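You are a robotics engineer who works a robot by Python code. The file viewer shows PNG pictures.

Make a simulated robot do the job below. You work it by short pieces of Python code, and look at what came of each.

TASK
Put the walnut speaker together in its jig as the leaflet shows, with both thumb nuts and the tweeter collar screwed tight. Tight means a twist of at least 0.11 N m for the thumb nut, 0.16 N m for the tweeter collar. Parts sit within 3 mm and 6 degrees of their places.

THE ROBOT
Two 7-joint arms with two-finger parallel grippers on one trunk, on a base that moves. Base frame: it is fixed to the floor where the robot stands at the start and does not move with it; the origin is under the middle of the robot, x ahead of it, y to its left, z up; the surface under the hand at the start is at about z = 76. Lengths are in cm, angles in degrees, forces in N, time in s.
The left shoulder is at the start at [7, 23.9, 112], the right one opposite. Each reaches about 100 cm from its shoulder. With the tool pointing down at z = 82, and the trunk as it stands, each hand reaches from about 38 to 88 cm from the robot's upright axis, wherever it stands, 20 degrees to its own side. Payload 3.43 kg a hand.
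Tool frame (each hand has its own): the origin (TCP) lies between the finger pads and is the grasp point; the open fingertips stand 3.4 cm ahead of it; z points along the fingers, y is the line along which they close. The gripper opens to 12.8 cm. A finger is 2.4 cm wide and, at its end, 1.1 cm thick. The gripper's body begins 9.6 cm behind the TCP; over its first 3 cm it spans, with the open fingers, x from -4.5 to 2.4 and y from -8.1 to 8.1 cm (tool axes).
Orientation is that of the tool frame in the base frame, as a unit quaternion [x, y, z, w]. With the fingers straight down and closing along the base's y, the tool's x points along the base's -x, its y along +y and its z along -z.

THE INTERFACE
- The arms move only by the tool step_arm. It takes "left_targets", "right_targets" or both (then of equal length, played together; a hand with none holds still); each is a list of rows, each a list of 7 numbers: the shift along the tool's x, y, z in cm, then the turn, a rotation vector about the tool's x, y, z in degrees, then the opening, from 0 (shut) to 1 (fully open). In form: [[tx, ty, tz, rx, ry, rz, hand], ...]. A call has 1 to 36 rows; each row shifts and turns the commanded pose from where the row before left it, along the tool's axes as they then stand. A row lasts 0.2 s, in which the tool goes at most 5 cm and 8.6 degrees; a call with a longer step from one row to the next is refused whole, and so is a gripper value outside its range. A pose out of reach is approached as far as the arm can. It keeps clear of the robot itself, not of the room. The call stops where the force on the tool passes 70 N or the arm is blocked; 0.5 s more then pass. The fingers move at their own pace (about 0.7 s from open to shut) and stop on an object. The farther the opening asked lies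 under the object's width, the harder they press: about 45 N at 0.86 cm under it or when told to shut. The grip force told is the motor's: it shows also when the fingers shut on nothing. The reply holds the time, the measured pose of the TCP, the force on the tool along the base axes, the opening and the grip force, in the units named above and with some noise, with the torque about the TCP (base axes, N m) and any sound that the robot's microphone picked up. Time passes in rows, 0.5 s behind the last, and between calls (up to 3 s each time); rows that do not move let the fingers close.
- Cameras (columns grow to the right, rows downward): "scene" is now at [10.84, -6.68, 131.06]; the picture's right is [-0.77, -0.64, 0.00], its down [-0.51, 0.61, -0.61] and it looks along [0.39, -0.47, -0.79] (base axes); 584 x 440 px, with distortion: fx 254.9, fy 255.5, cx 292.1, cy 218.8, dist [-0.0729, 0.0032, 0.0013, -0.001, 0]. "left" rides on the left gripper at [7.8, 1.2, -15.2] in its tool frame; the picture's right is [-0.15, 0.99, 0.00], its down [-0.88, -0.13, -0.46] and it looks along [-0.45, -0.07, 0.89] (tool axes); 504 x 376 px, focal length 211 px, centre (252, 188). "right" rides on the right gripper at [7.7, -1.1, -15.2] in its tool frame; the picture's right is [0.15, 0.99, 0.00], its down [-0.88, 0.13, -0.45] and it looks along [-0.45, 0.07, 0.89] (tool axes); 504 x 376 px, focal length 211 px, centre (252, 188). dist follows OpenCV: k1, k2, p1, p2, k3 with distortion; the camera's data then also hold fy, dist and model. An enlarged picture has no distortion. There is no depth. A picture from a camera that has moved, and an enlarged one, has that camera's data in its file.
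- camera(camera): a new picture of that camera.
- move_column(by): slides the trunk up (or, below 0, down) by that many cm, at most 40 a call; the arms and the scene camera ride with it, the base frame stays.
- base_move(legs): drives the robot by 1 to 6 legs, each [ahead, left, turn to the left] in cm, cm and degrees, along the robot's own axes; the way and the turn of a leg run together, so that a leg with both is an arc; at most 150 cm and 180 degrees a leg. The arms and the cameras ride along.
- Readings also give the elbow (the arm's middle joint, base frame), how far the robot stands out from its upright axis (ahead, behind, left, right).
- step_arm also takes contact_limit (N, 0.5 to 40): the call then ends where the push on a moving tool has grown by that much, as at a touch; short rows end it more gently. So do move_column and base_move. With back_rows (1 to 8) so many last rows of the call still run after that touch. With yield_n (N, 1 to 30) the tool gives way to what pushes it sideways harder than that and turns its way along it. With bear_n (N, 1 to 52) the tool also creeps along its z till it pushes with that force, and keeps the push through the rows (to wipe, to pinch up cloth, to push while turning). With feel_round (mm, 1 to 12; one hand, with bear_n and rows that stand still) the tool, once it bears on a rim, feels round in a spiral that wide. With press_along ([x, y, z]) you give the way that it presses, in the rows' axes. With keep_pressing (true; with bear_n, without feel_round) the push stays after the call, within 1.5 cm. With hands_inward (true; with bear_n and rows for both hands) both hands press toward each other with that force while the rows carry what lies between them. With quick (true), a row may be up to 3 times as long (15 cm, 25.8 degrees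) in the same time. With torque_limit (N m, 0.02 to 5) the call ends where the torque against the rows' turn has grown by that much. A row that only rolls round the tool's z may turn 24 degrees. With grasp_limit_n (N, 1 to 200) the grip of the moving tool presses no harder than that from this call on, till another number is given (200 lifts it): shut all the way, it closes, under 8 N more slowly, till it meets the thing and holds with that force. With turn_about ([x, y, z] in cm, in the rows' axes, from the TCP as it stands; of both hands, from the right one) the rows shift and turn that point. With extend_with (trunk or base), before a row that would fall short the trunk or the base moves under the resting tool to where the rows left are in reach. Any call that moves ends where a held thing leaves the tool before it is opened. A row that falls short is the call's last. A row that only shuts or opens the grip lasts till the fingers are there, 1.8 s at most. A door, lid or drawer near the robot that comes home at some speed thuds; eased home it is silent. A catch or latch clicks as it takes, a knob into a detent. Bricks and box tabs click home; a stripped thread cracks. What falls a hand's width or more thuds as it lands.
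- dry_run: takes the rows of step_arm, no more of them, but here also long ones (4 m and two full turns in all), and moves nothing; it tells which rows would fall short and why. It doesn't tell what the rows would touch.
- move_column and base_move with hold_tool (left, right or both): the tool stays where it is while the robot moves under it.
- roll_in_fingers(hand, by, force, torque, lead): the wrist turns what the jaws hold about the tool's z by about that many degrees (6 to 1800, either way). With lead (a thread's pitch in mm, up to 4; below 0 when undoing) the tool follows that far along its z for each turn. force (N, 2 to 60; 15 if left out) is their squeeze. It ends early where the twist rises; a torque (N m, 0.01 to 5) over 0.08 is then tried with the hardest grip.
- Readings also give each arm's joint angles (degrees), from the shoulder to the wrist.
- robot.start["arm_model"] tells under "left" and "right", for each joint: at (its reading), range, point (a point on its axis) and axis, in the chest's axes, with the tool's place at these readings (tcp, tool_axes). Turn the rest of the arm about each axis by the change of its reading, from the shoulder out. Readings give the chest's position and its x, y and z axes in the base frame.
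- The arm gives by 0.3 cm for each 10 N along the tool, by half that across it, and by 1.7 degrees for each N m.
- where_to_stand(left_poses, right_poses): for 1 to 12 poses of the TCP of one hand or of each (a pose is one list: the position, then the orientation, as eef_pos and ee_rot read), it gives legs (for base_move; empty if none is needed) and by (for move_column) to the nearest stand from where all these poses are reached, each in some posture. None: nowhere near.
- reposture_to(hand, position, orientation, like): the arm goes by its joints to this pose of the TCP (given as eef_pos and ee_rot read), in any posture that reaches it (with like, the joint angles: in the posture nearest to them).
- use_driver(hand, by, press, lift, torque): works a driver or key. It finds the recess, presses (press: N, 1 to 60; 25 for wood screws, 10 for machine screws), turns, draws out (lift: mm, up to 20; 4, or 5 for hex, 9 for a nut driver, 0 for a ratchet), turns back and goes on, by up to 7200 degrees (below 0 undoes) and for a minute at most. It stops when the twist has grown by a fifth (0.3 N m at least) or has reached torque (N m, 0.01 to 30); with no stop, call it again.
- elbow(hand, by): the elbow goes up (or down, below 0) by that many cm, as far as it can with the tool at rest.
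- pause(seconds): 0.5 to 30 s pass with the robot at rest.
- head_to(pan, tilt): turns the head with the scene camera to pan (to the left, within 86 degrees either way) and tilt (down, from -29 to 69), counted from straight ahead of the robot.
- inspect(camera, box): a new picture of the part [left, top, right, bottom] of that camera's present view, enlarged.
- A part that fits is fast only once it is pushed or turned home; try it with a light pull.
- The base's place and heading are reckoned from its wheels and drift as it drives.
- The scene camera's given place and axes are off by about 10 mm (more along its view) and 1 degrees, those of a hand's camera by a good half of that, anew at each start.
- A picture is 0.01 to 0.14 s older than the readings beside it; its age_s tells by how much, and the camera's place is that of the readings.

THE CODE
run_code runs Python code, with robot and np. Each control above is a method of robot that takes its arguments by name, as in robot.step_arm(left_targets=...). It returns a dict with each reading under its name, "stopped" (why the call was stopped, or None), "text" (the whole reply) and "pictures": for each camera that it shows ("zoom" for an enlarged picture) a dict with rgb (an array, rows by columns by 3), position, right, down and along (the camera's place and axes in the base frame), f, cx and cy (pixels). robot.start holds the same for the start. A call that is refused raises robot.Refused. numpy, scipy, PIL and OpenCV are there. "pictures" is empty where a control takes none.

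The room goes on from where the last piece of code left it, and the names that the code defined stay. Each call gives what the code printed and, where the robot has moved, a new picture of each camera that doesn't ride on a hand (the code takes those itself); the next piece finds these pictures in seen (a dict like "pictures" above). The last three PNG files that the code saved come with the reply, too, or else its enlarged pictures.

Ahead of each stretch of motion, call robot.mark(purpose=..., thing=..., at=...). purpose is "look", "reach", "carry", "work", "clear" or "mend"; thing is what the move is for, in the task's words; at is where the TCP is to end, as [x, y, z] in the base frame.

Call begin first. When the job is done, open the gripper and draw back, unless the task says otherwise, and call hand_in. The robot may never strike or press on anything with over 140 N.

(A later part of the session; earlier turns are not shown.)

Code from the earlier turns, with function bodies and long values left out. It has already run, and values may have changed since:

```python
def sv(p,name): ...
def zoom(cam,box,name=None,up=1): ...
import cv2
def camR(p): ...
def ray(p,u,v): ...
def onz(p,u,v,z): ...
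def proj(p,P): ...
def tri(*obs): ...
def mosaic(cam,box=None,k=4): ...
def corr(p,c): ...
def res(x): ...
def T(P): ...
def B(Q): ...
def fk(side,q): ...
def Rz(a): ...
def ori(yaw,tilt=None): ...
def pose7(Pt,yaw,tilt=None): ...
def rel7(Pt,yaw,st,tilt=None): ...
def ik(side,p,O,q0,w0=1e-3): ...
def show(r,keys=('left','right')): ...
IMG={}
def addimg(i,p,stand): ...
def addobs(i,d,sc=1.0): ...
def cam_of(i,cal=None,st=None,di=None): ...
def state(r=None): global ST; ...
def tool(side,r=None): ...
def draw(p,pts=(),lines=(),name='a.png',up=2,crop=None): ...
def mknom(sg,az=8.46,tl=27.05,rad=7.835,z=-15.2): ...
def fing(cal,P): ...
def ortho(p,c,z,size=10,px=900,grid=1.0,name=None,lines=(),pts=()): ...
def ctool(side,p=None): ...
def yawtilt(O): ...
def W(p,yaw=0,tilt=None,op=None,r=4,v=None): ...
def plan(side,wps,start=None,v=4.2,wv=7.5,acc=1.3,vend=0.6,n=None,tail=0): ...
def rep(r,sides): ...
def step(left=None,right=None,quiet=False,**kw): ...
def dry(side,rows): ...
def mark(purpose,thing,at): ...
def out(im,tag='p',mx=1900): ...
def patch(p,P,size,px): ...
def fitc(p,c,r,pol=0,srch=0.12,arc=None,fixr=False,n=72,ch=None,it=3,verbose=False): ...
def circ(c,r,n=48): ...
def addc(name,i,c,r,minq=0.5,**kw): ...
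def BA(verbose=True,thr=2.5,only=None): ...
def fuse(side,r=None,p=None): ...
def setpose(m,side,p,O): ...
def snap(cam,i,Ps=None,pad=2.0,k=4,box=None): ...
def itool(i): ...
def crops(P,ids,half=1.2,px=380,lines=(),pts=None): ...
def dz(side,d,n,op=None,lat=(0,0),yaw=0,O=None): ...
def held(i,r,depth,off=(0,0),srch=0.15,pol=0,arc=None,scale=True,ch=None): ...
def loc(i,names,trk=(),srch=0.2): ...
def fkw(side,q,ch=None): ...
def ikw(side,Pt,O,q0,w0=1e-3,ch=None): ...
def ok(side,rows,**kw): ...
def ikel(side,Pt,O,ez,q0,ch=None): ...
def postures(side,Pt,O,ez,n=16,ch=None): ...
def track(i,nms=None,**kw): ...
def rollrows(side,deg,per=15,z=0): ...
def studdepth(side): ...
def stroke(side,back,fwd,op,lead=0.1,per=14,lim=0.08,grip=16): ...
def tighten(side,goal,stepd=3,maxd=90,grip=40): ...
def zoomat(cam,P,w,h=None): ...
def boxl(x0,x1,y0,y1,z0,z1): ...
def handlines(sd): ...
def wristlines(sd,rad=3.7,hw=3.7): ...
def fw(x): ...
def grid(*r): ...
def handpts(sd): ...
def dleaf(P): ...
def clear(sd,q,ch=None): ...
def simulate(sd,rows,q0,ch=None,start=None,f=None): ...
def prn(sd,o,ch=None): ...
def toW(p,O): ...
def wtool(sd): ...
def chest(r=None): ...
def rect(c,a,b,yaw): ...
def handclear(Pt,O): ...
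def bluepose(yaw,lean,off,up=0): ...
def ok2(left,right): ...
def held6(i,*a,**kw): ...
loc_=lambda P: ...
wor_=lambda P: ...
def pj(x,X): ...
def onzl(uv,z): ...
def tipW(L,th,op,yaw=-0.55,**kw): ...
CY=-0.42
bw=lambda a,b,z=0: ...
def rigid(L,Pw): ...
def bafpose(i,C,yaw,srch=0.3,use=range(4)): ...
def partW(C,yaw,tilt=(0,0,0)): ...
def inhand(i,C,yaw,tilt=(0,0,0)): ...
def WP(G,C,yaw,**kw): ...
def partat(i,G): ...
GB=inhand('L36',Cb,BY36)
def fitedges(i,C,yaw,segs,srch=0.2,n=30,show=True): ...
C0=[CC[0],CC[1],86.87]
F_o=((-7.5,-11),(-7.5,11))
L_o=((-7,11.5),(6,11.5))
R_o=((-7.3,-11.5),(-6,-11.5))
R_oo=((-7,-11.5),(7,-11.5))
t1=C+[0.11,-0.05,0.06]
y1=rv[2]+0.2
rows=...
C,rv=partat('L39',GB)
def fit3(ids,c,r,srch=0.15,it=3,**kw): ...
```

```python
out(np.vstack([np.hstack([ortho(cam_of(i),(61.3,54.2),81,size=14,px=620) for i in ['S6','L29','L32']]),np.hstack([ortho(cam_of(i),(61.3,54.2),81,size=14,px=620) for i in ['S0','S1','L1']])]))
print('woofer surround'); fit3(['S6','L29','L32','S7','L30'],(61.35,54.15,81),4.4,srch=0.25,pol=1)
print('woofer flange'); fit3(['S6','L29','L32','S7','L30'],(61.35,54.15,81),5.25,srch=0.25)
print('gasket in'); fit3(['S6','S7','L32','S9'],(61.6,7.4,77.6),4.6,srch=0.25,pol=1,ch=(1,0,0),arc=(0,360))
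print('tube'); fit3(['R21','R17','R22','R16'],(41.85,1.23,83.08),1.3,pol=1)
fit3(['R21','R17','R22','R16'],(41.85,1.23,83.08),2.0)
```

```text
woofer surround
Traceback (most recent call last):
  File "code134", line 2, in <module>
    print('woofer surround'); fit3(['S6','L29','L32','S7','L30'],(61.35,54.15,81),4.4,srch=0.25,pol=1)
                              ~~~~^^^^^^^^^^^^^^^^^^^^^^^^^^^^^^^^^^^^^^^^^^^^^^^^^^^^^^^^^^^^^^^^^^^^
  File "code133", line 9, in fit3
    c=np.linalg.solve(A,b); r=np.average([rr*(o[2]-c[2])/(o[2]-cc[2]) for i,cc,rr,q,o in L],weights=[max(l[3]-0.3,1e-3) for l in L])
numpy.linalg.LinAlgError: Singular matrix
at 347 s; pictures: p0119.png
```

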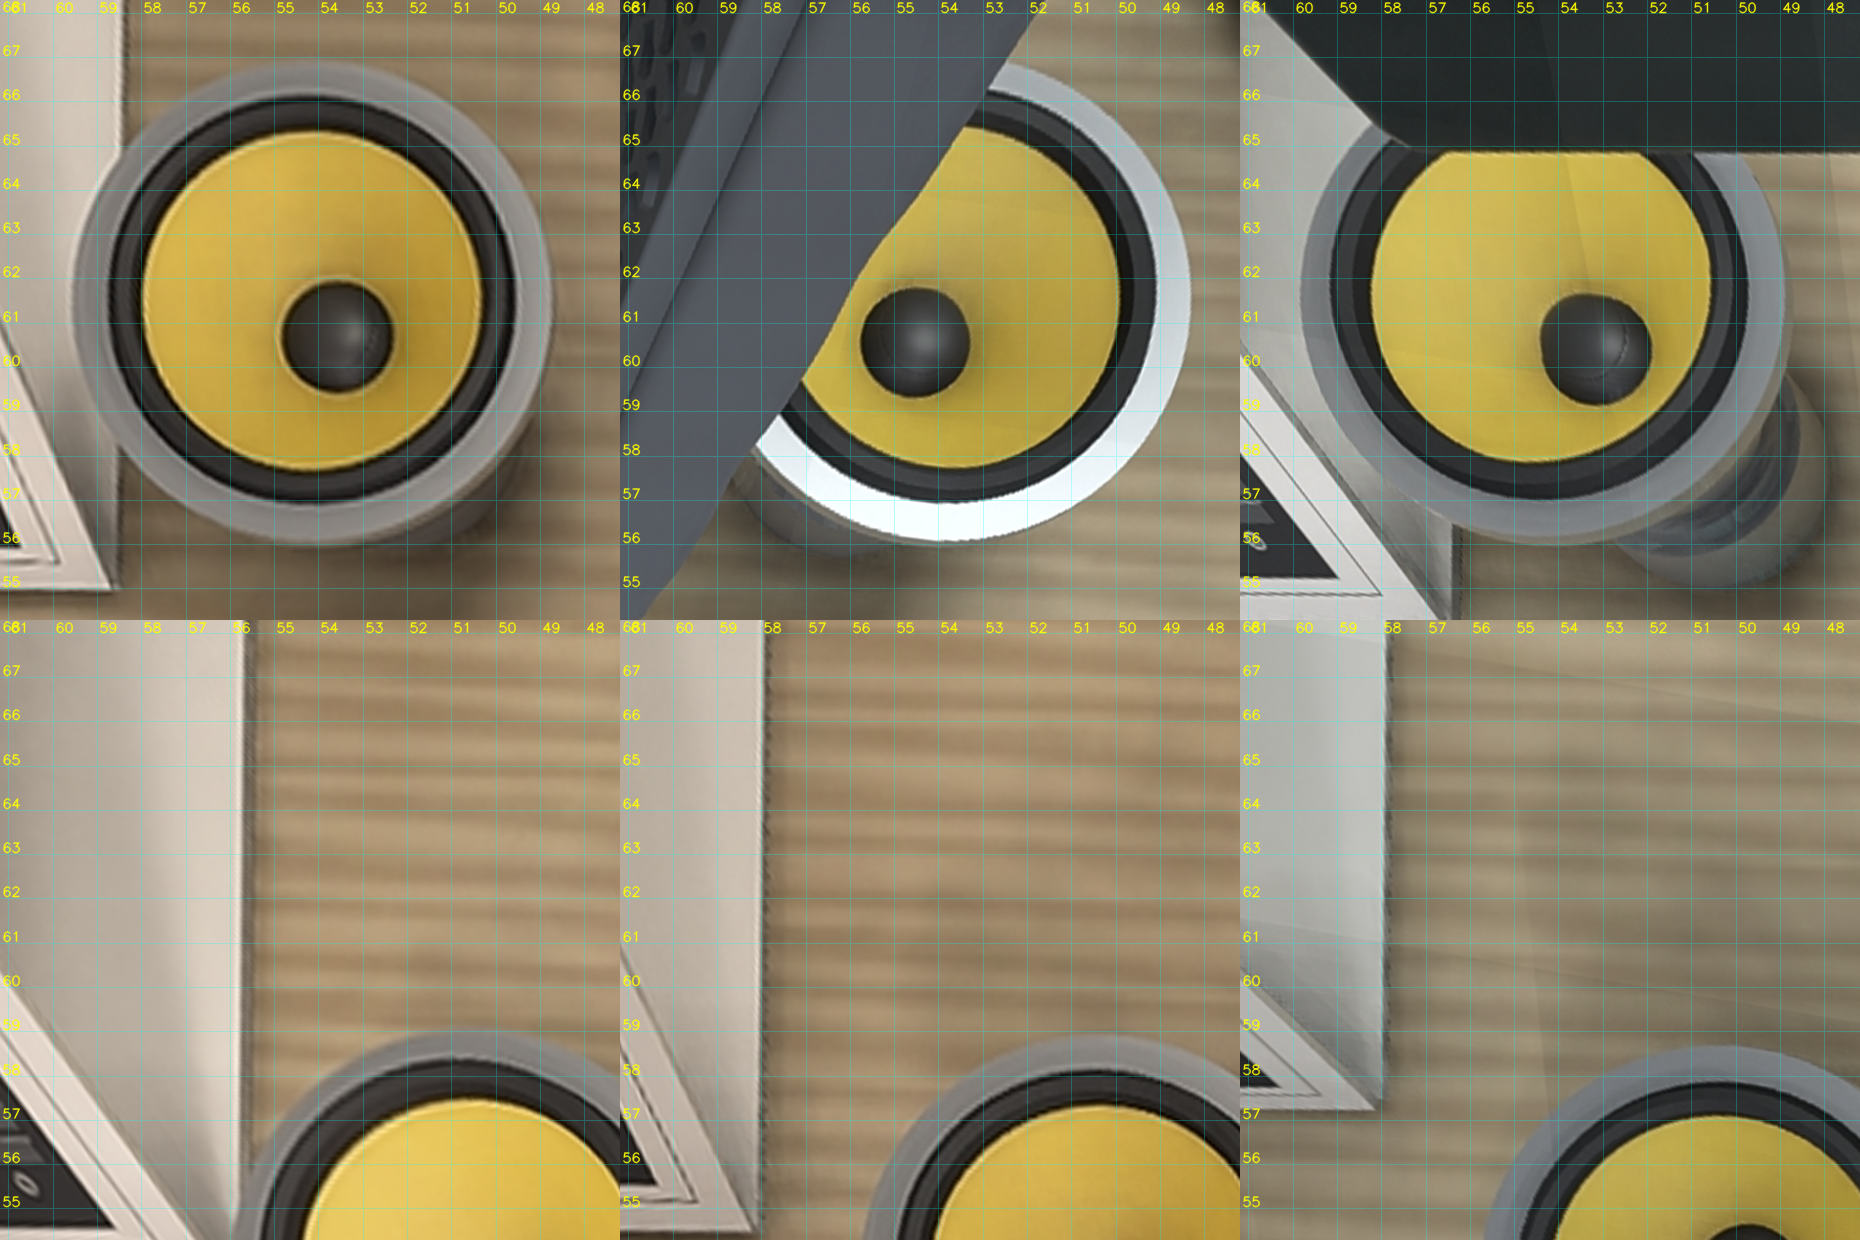

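```python
ids=[i for i in IMG if i!='z']; tiles=[]
for i in ids:
    c=cam_of(i); uv=proj(c,B([[57,52,81]]))[0]
    if 0<uv[0]<c['rgb'].shape[1] and 0<uv[1]<c['rgb'].shape[0]:
        t=ortho(c,(57,52),81,size=24,px=230,grid=0,lines=[circ((53.4,50.4,81),5.4),circ((61.5,54.1,81),5.4)]); cv2.putText(t,i,(4,16),0,0.6,(255,255,0),2); tiles.append(t)
while len(tiles)%8: tiles.append(tiles[0]*0)
out(np.vstack([np.hstack(tiles[k:k+8]) for k in range(0,len(tiles),8)]))
out(np.vstack([ortho(cam_of(i),(57,45),76,size=110,px=1500,grid=0)[380:1180] for i in ['S1','S6']]))
```

```text
at 347 s; pictures: p0120.png, p0121.png
```

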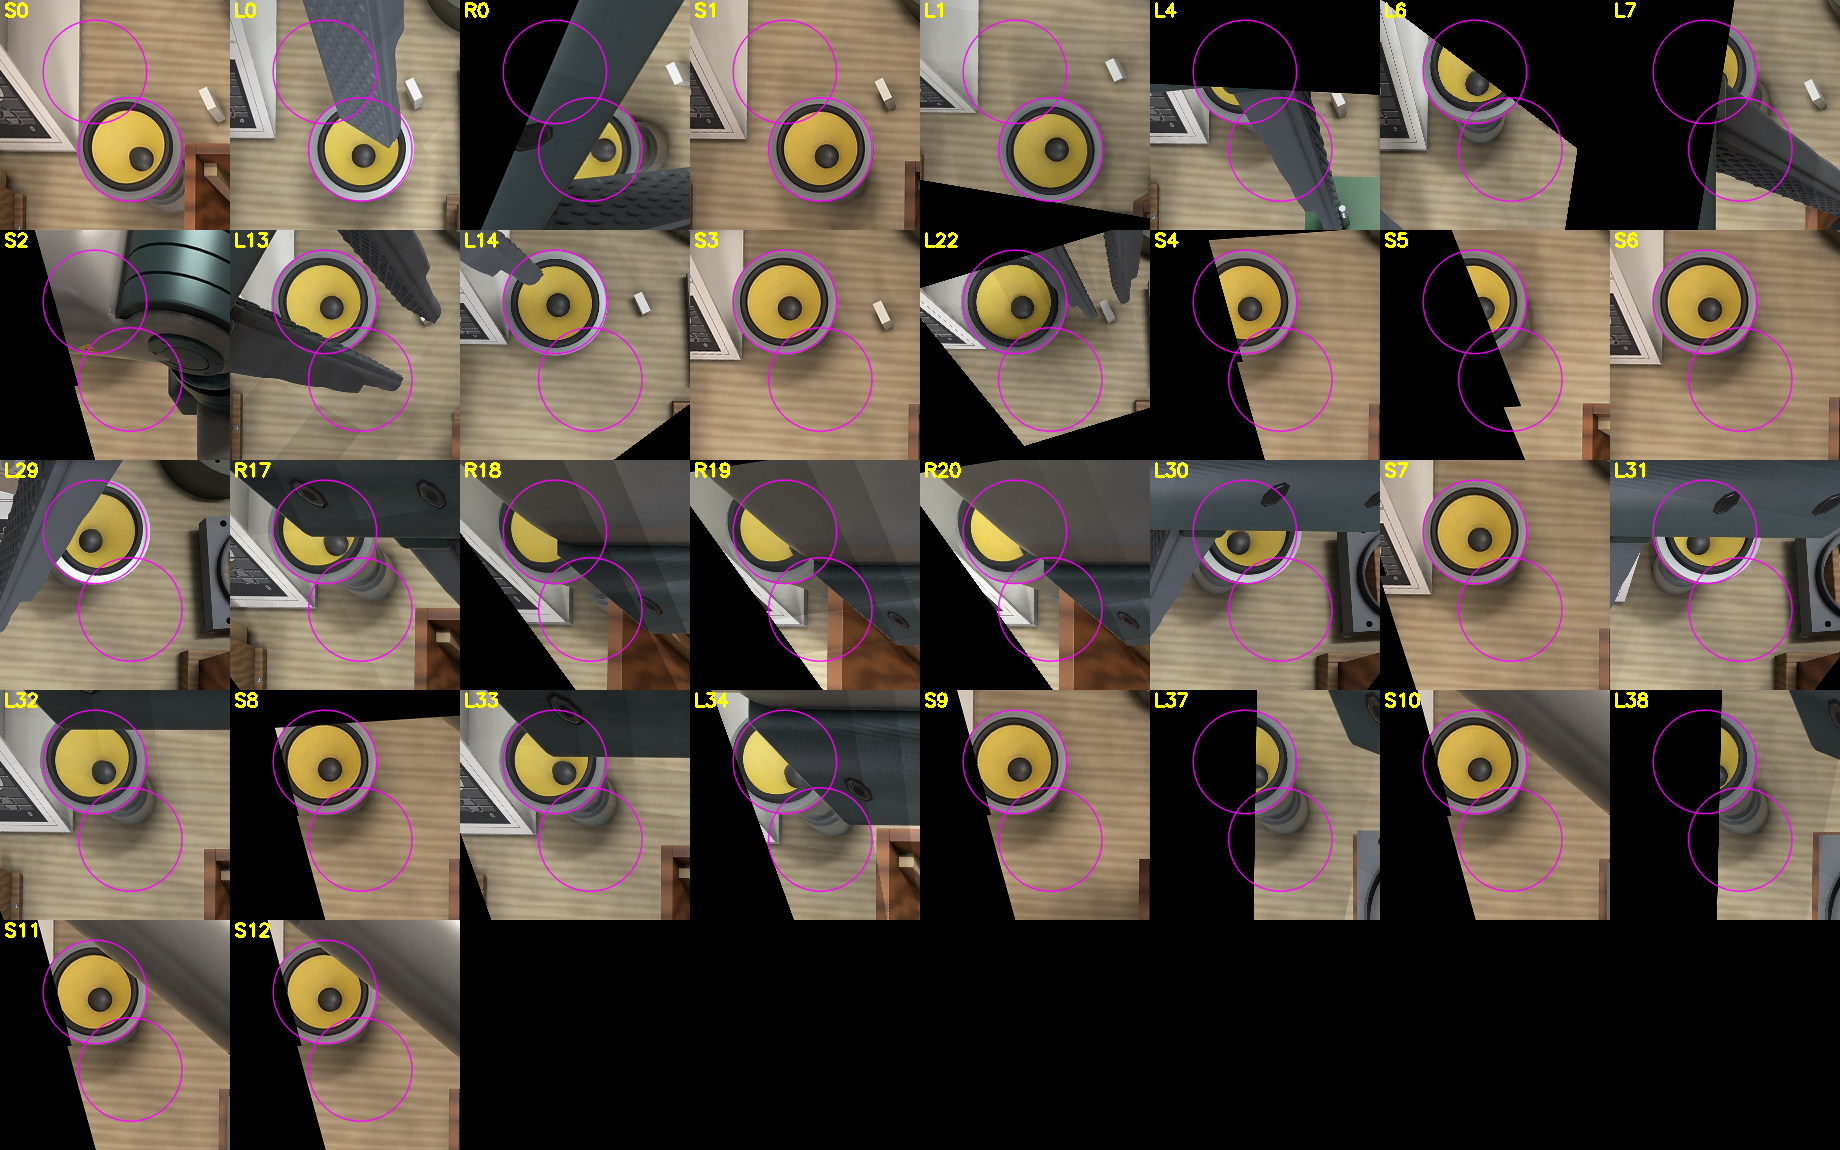

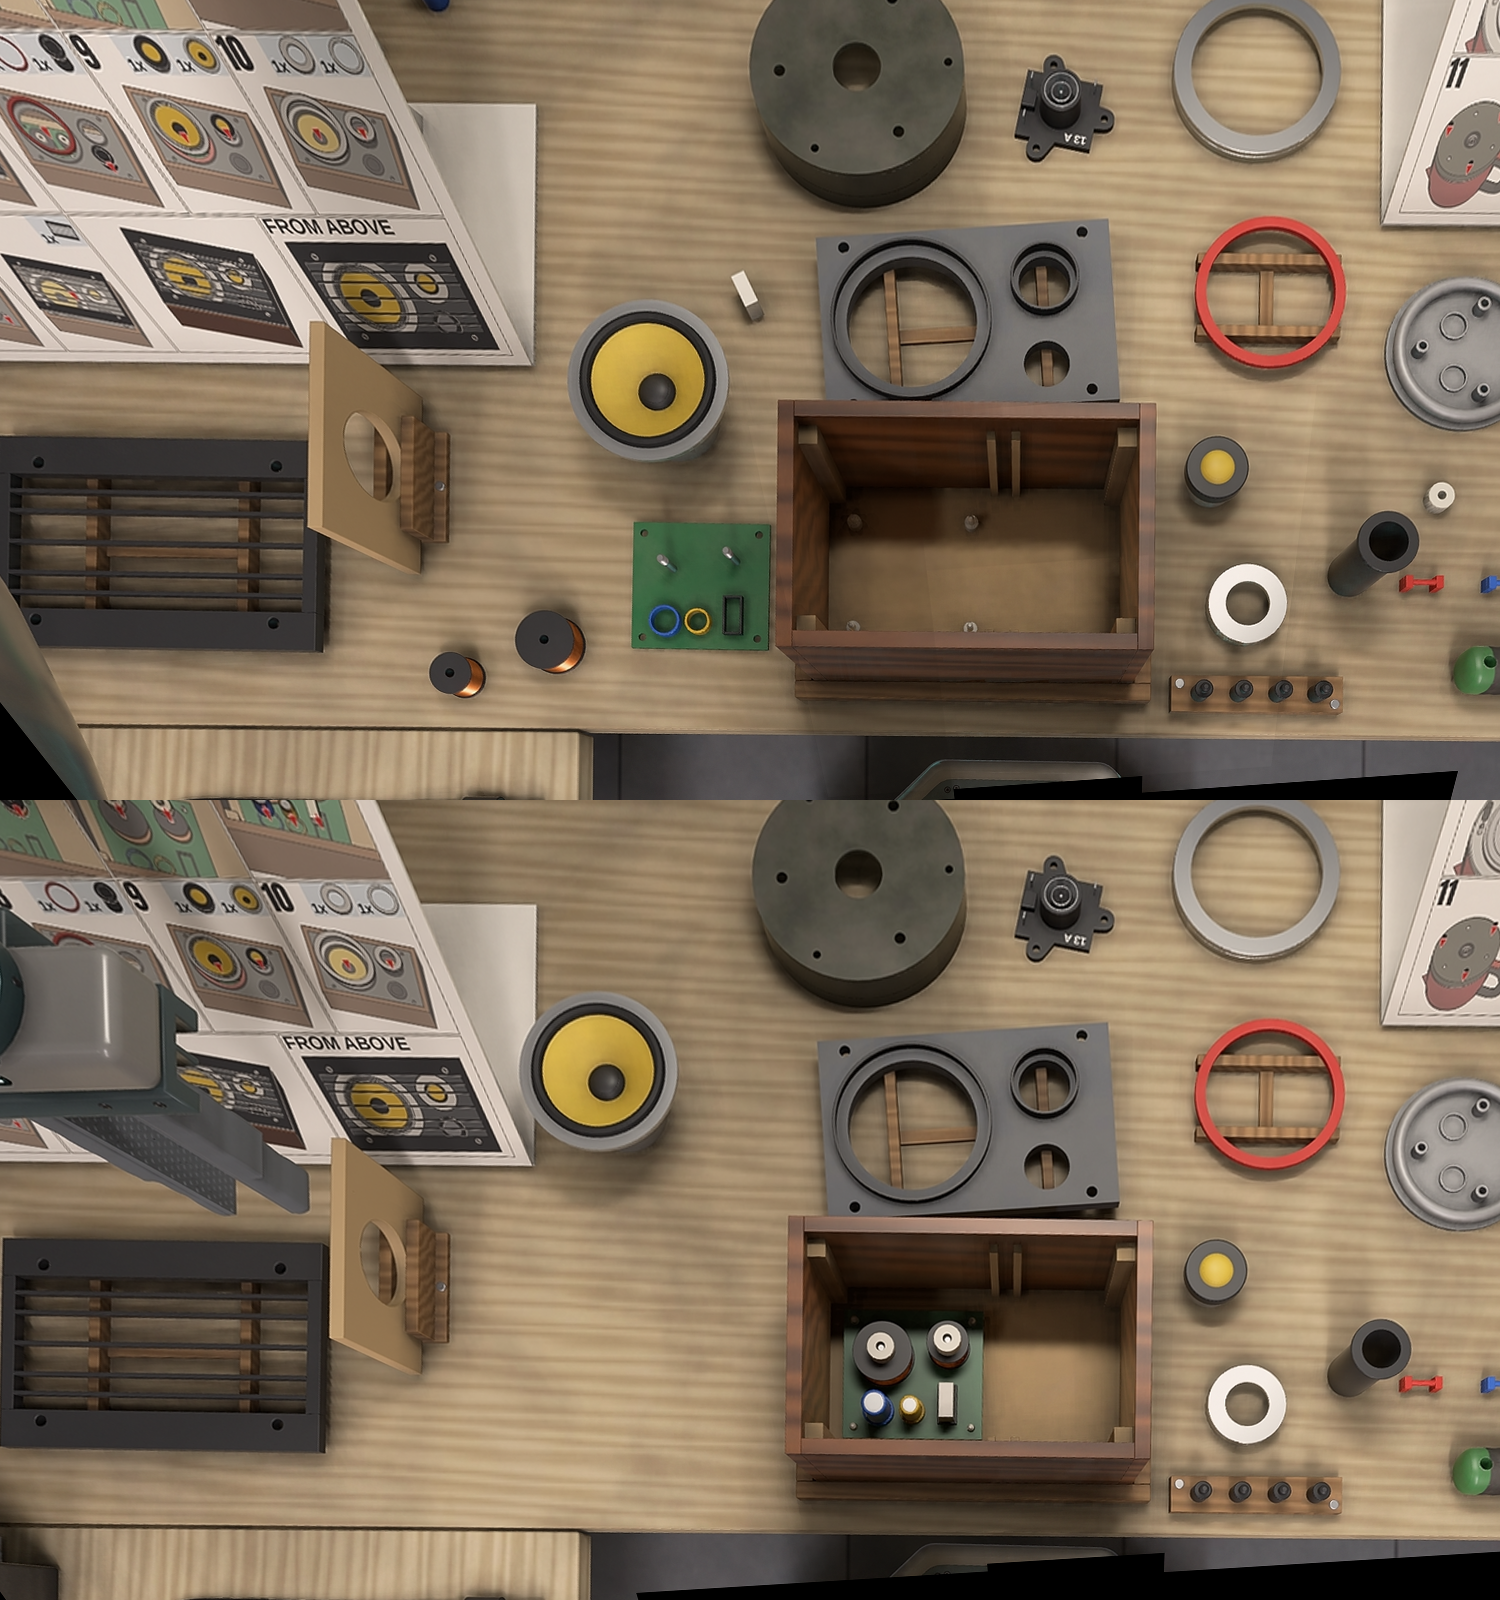

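```python
for i in ['L0','L1','L2','L3','L4']: print(i,IMG[i].get('stand'),T(itool(i)[0]).round(1),np.round(yawtilt(itool(i)[1])[0]),IMG[i].get('op'))
rs=lambda im,w:cv2.resize(im,(w,int(im.shape[0]*w/im.shape[1])),interpolation=cv2.INTER_AREA)
ims=[rs(IMG[i]['rgb'],620) for i in ['L1','L2','L3']]; h=max(x.shape[0] for x in ims)
out(np.hstack([np.pad(x,((0,h-x.shape[0]),(0,0),(0,0))) for x in ims]))
for f_,a,k in [('woofer surround',(['S6','L29','L32','S7','L14'],(61.55,54.1,81.3),4.55),dict(srch=0.3,pol=1)),('woofer flange',(['S6','L29','L32','S7','L14'],(61.5,54.1,81.3),5.35),dict(srch=0.3)),
 ('gasket in',(['S6','S7','L32','S9'],(61.6,7.4,77.6),4.6),dict(srch=0.25)),('gasket out',(['S6','S7','L32','S9'],(61.6,7.4,77.6),5.35),dict(srch=0.25)),('tube in',(['R21','R17','R22','R16'],(41.85,1.23,83.08),1.3),dict(pol=1)),('tube out',(['R21','R17','R22','R16'],(41.85,1.23,83.08),2.0),{})]:
    print(f_)
    try: fit3(*a,**k)
    except Exception as e: print(e)
```

```text
L0 0 [ 32.8  49.4 114. ] 58.0 None
L1 1 [ 66.2  22.7 124. ] -1.0 None
L2 1 [42.5 48.3 89.3] 5.0 6.61
L3 1 [42.7 48.2 79.9] 6.0 5.09
L4 1 [42.8 40.4 93.3] 6.0 5.09
woofer surround
c [61.299 54.001 81.425] r 4.594 [('S6', [-0.01, 0.0], np.float64(4.59), 0.81), ('L29', [0.07, 0.01], np.float64(4.66), 0.5), ('L32', [-0.01, 0.02], np.float64(4.59), 0.56), ('S7', [-0.01, -0.0], np.float64(4.59), 0.88), ('L14', [-0.01, -0.02], np.float64(4.58), 0.92)]
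woofer flange
c [61.283 53.995 81.41 ] r 5.393 [('S6', [-0.01, 0.0], np.float64(5.39), 0.86), ('L29', [0.0, 0.0], np.float64(5.4), 0.61), ('L32', [0.0, 0.02], np.float64(5.4), 0.67), ('S7', [-0.0, -0.0], np.float64(5.39), 0.82), ('L14', [0.01, -0.01], np.float64(5.39), 0.89)]
gasket in
c [62.045  7.133 77.118] r 4.650 [('S6', [-0.02, -0.0], np.float64(4.65), 0.78), ('S7', [-0.01, -0.01], np.float64(4.65), 0.79), ('L32', [0.02, 0.01], np.float64(4.65), 0.93), ('S9', [0.0, 0.0], np.float64(4.65), 0.78)]
gasket out
c [62.077  7.122 77.047] r 5.405 [('S6', [-0.0, -0.0], np.float64(5.4), 0.81), ('S7', [-0.01, -0.01], np.float64(5.41), 0.76), ('L32', [0.02, 0.0], np.float64(5.41), 0.88), ('S9', [0.01, -0.0], np.float64(5.4), 0.79)]
tube in
c [41.83   1.229 83.117] r 1.289 [('R21', [-0.01, -0.04], np.float64(1.29), 1.0), ('R17', [-0.01, 0.03], np.float64(1.29), 1.0), ('R22', [0.0, -0.01], np.float64(1.29), 1.0), ('R16', [0.02, 0.01], np.float64(1.29), 1.0)]
tube out
c [41.828  1.228 83.073] r 1.997 [('R21', [-0.0, -0.05], np.float64(2.0), 0.89), ('R17', [-0.02, 0.04], np.float64(1.99), 0.88), ('R22', [0.01, -0.01], np.float64(2.0), 0.75), ('R16', [0.02, 0.0], np.float64(2.0), 0.65)]
at 347 s; pictures: p0122.png
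```

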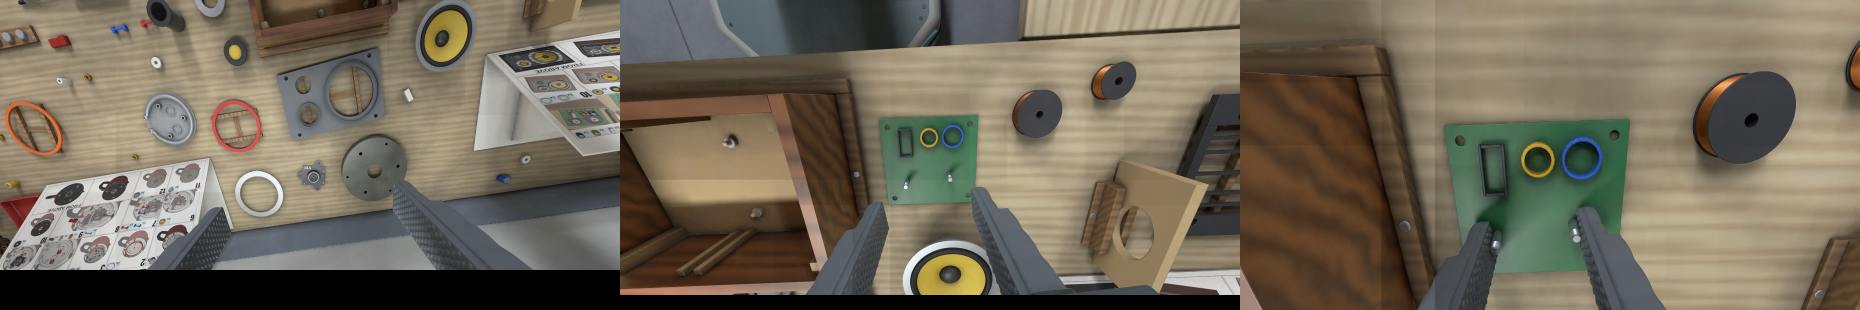

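```python
def unwrap(i,c,r0,r1,z0,z1=None,px=700,arc=(0,360),W_=1800):
    "polar unwrap; if z1 is given, of the cylinder r0 from z0 to z1"
    a=np.radians(np.linspace(*arc,W_)); t=np.linspace(0,1,px)[:,None]; R=r0+(r1-r0)*t; Z=z0+((z1 if z1 is not None else z0)-z0)*t
    P=np.stack([c[0]+R*np.cos(a),c[1]+R*np.sin(a),Z+0*a],-1); p=cam_of(i); uv=proj(p,B(P.reshape(-1,3))).reshape(px,W_,2).astype(np.float32)-0.5
    im=cv2.remap(p['rgb'],uv[...,0],uv[...,1],cv2.INTER_CUBIC); im=np.clip(im.astype(float)*min(2.5,120/im.mean()),0,255).astype(np.uint8)
    v0,v1=(r0,r1) if z1 is None else (z0,z1)
    for v in np.arange(np.ceil(min(v0,v1)*10),max(v0,v1)*10+0.01)/10:
        y=int((v-v0)/(v1-v0)*(px-1)); 
        for x in range(0,W_,300): cv2.line(im,(x,y),(x+25,y),(0,255,255),1)
        if round(v*10)%2==0: cv2.putText(im,f'{v:.1f}',(28,y+4),0,0.45,(255,255,0),1)
    cv2.putText(im,i,(W_-60,20),0,0.6,(255,255,0),1)
    return im
wc=bw(-0.008,4.017); tc=bw(2.186,-5.575)
out(np.vstack([unwrap('L35',wc,4.5,6.0,77.91,px=420),unwrap('L35',wc,4.5,6.0,78.45,px=420),unwrap('L35',tc,1.6,2.8,77.91,px=360),unwrap('L35',tc,1.6,2.8,78.75,px=360)]))
out(np.vstack([unwrap('R21',(41.82,1.19),2.0,2.0,83.3,82.5,px=250,arc=(40,160)),unwrap('L32',(62.08,7.14),4.65,4.65,77.4,76.6,px=250,arc=(-90,40)),unwrap('L35',(62.06,7.13),5.4,5.4,77.4,76.6,px=250,arc=(100,200)),unwrap('L32',(61.29,54.02),5.4,5.4,81.7,80.7,px=300,arc=(170,290)),unwrap('R17',(61.29,54.02),5.4,5.4,81.7,80.7,px=300,arc=(170,290))]))
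```

```text
at 347 s; pictures: p0123.png, p0124.png
```

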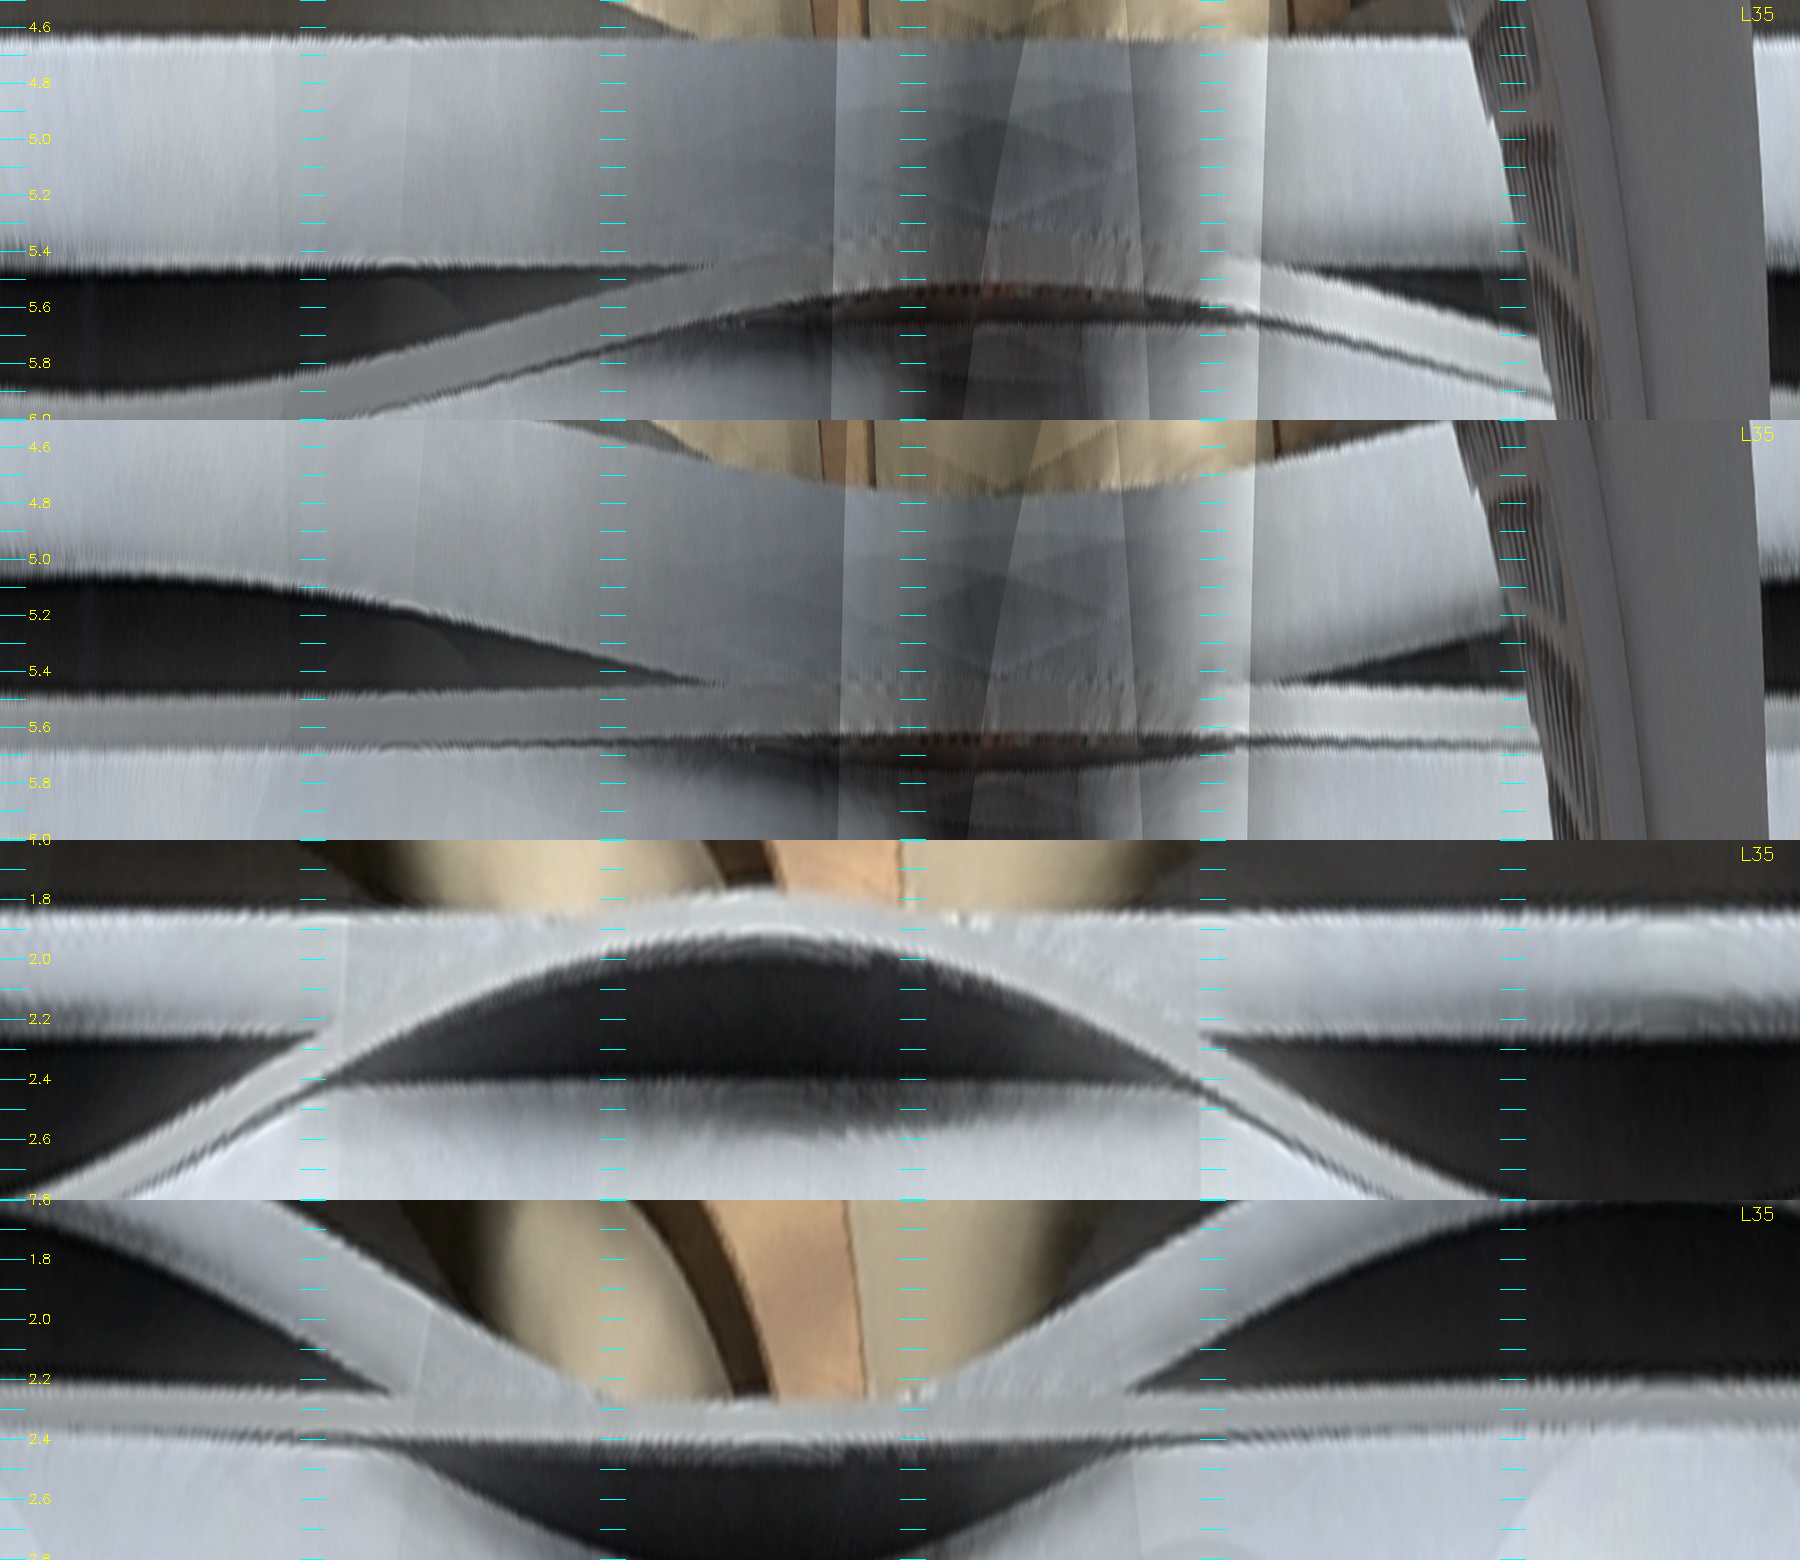

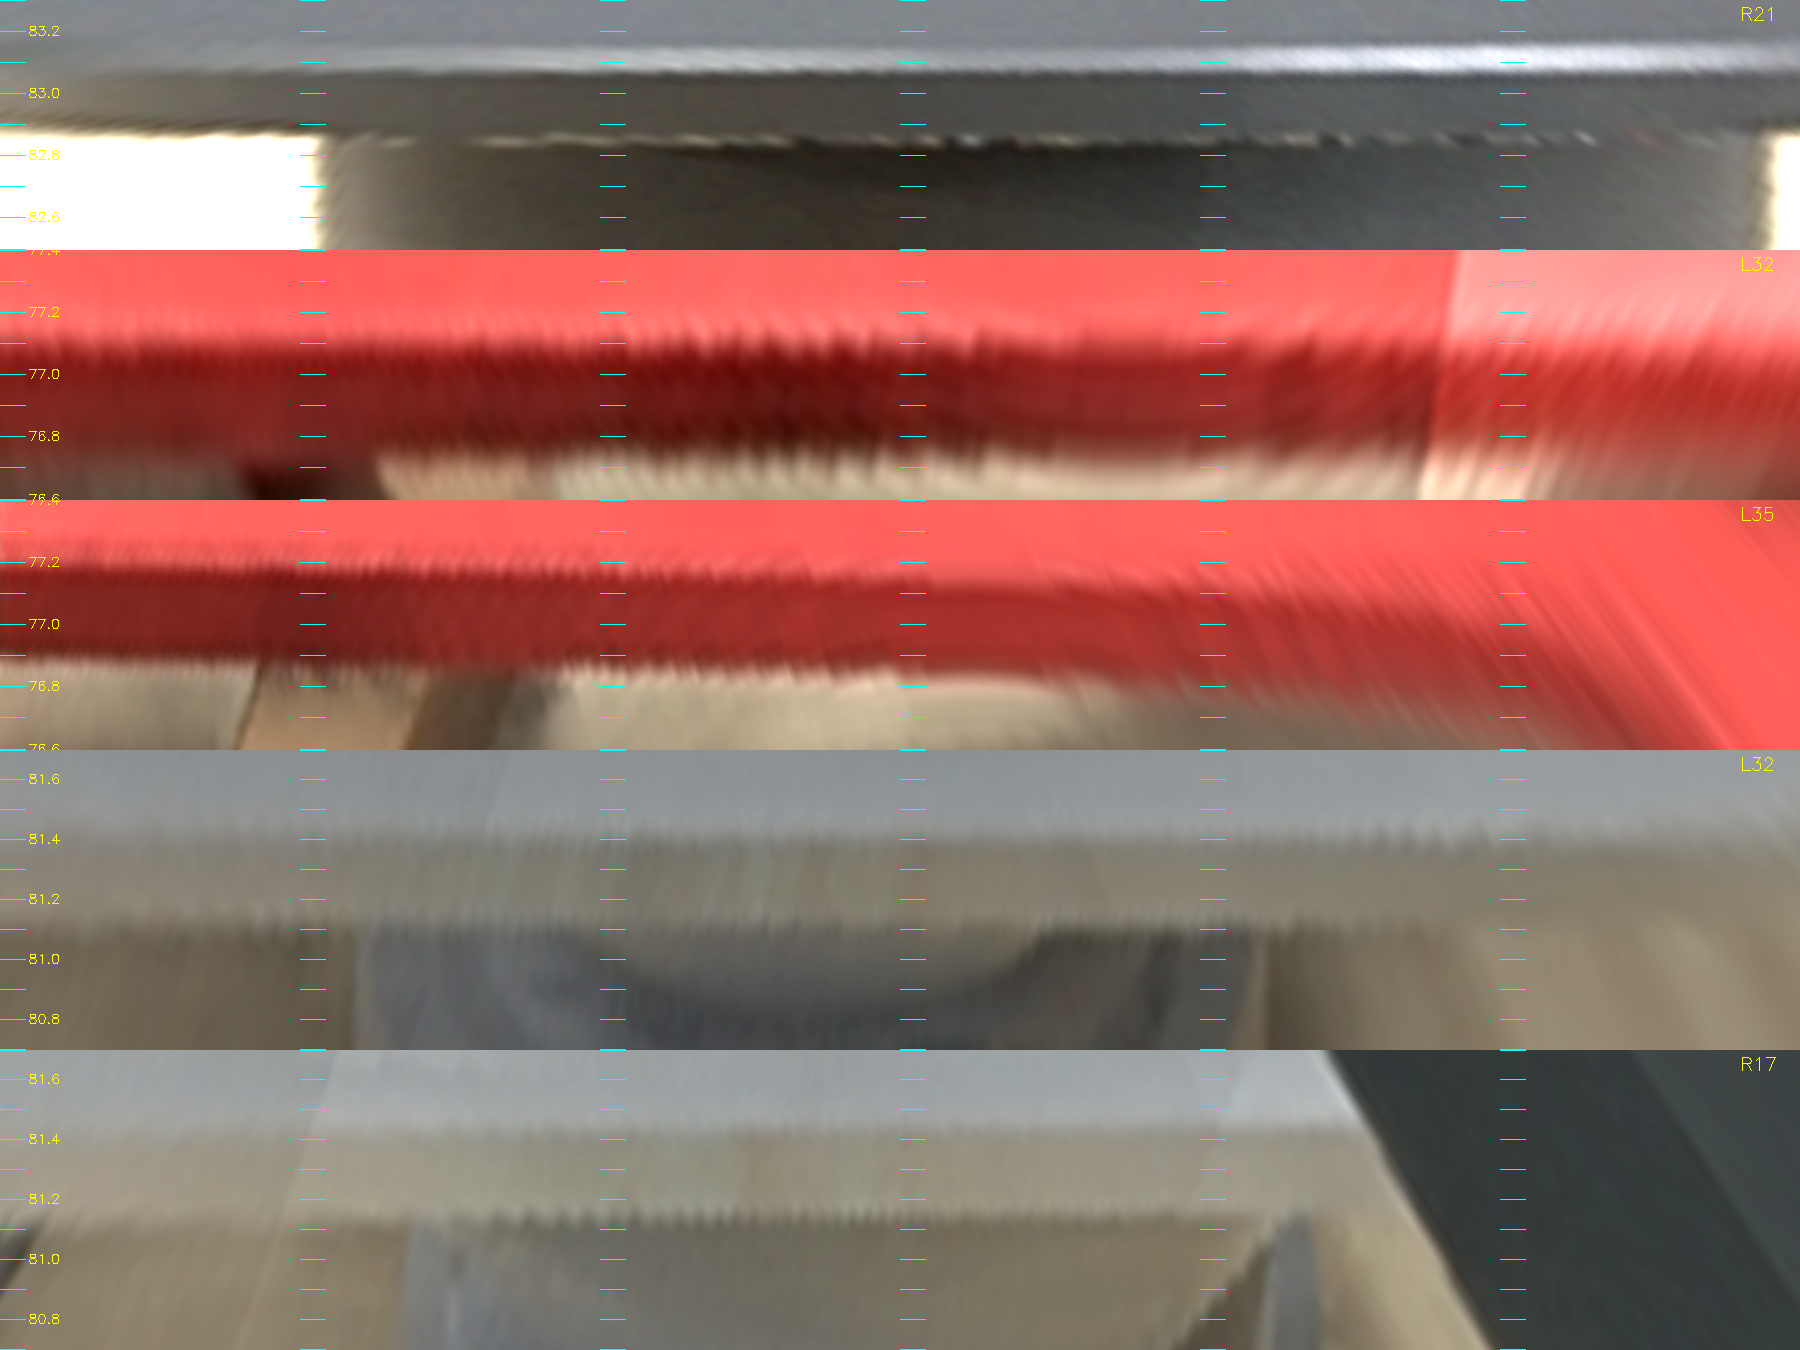

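```python
def tipbox(i,op,z=3.4,L=1.0,th=1.1):
    p,O=itool(i); o=[]
    for s in(-1,1):
        o.append(T(np.array([[1.2,s*op/2,z-L],[1.2,s*op/2,z],[-1.2,s*op/2,z],[-1.2,s*op/2,z-L]])@O.T+p))
        o.append(T(np.array([[1.2,s*op/2,z],[1.2,s*(op/2+th),z],[-1.2,s*(op/2+th),z],[-1.2,s*op/2,z]])@O.T+p))
    return o
tb=tipbox('R22',5.53)
print(np.round(tb[0],2),np.round(tb[2],2))
out(np.vstack([np.hstack([crops(tb[0][1],['R22'],half=1.3,px=620,lines=tb,pts=[]),crops(tb[2][1],['R22'],half=1.3,px=620,lines=tb,pts=[]),crops(tb[0][1:3].mean(0),['L32'],half=2.2,px=620,lines=tb,pts=[])]),
 np.hstack([crops(tb[2][1:3].mean(0),['L32'],half=2.2,px=620,lines=tb,pts=[]),crops(tb[2][1:3].mean(0),['L34'],half=2.5,px=620,lines=tb,pts=[]),crops(tb[0][1:3].mean(0),['S7'],half=2.2,px=620,lines=tb,pts=[])])]))
```

```text
[[40.63 -1.53 85.52]
 [40.62 -1.53 84.52]
 [43.02 -1.52 84.51]
 [43.03 -1.53 85.51]] [[40.62  4.   85.53]
 [40.62  4.   84.53]
 [43.02  4.01 84.52]
 [43.02  4.   85.52]]
at 347 s; pictures: p0125.png
```

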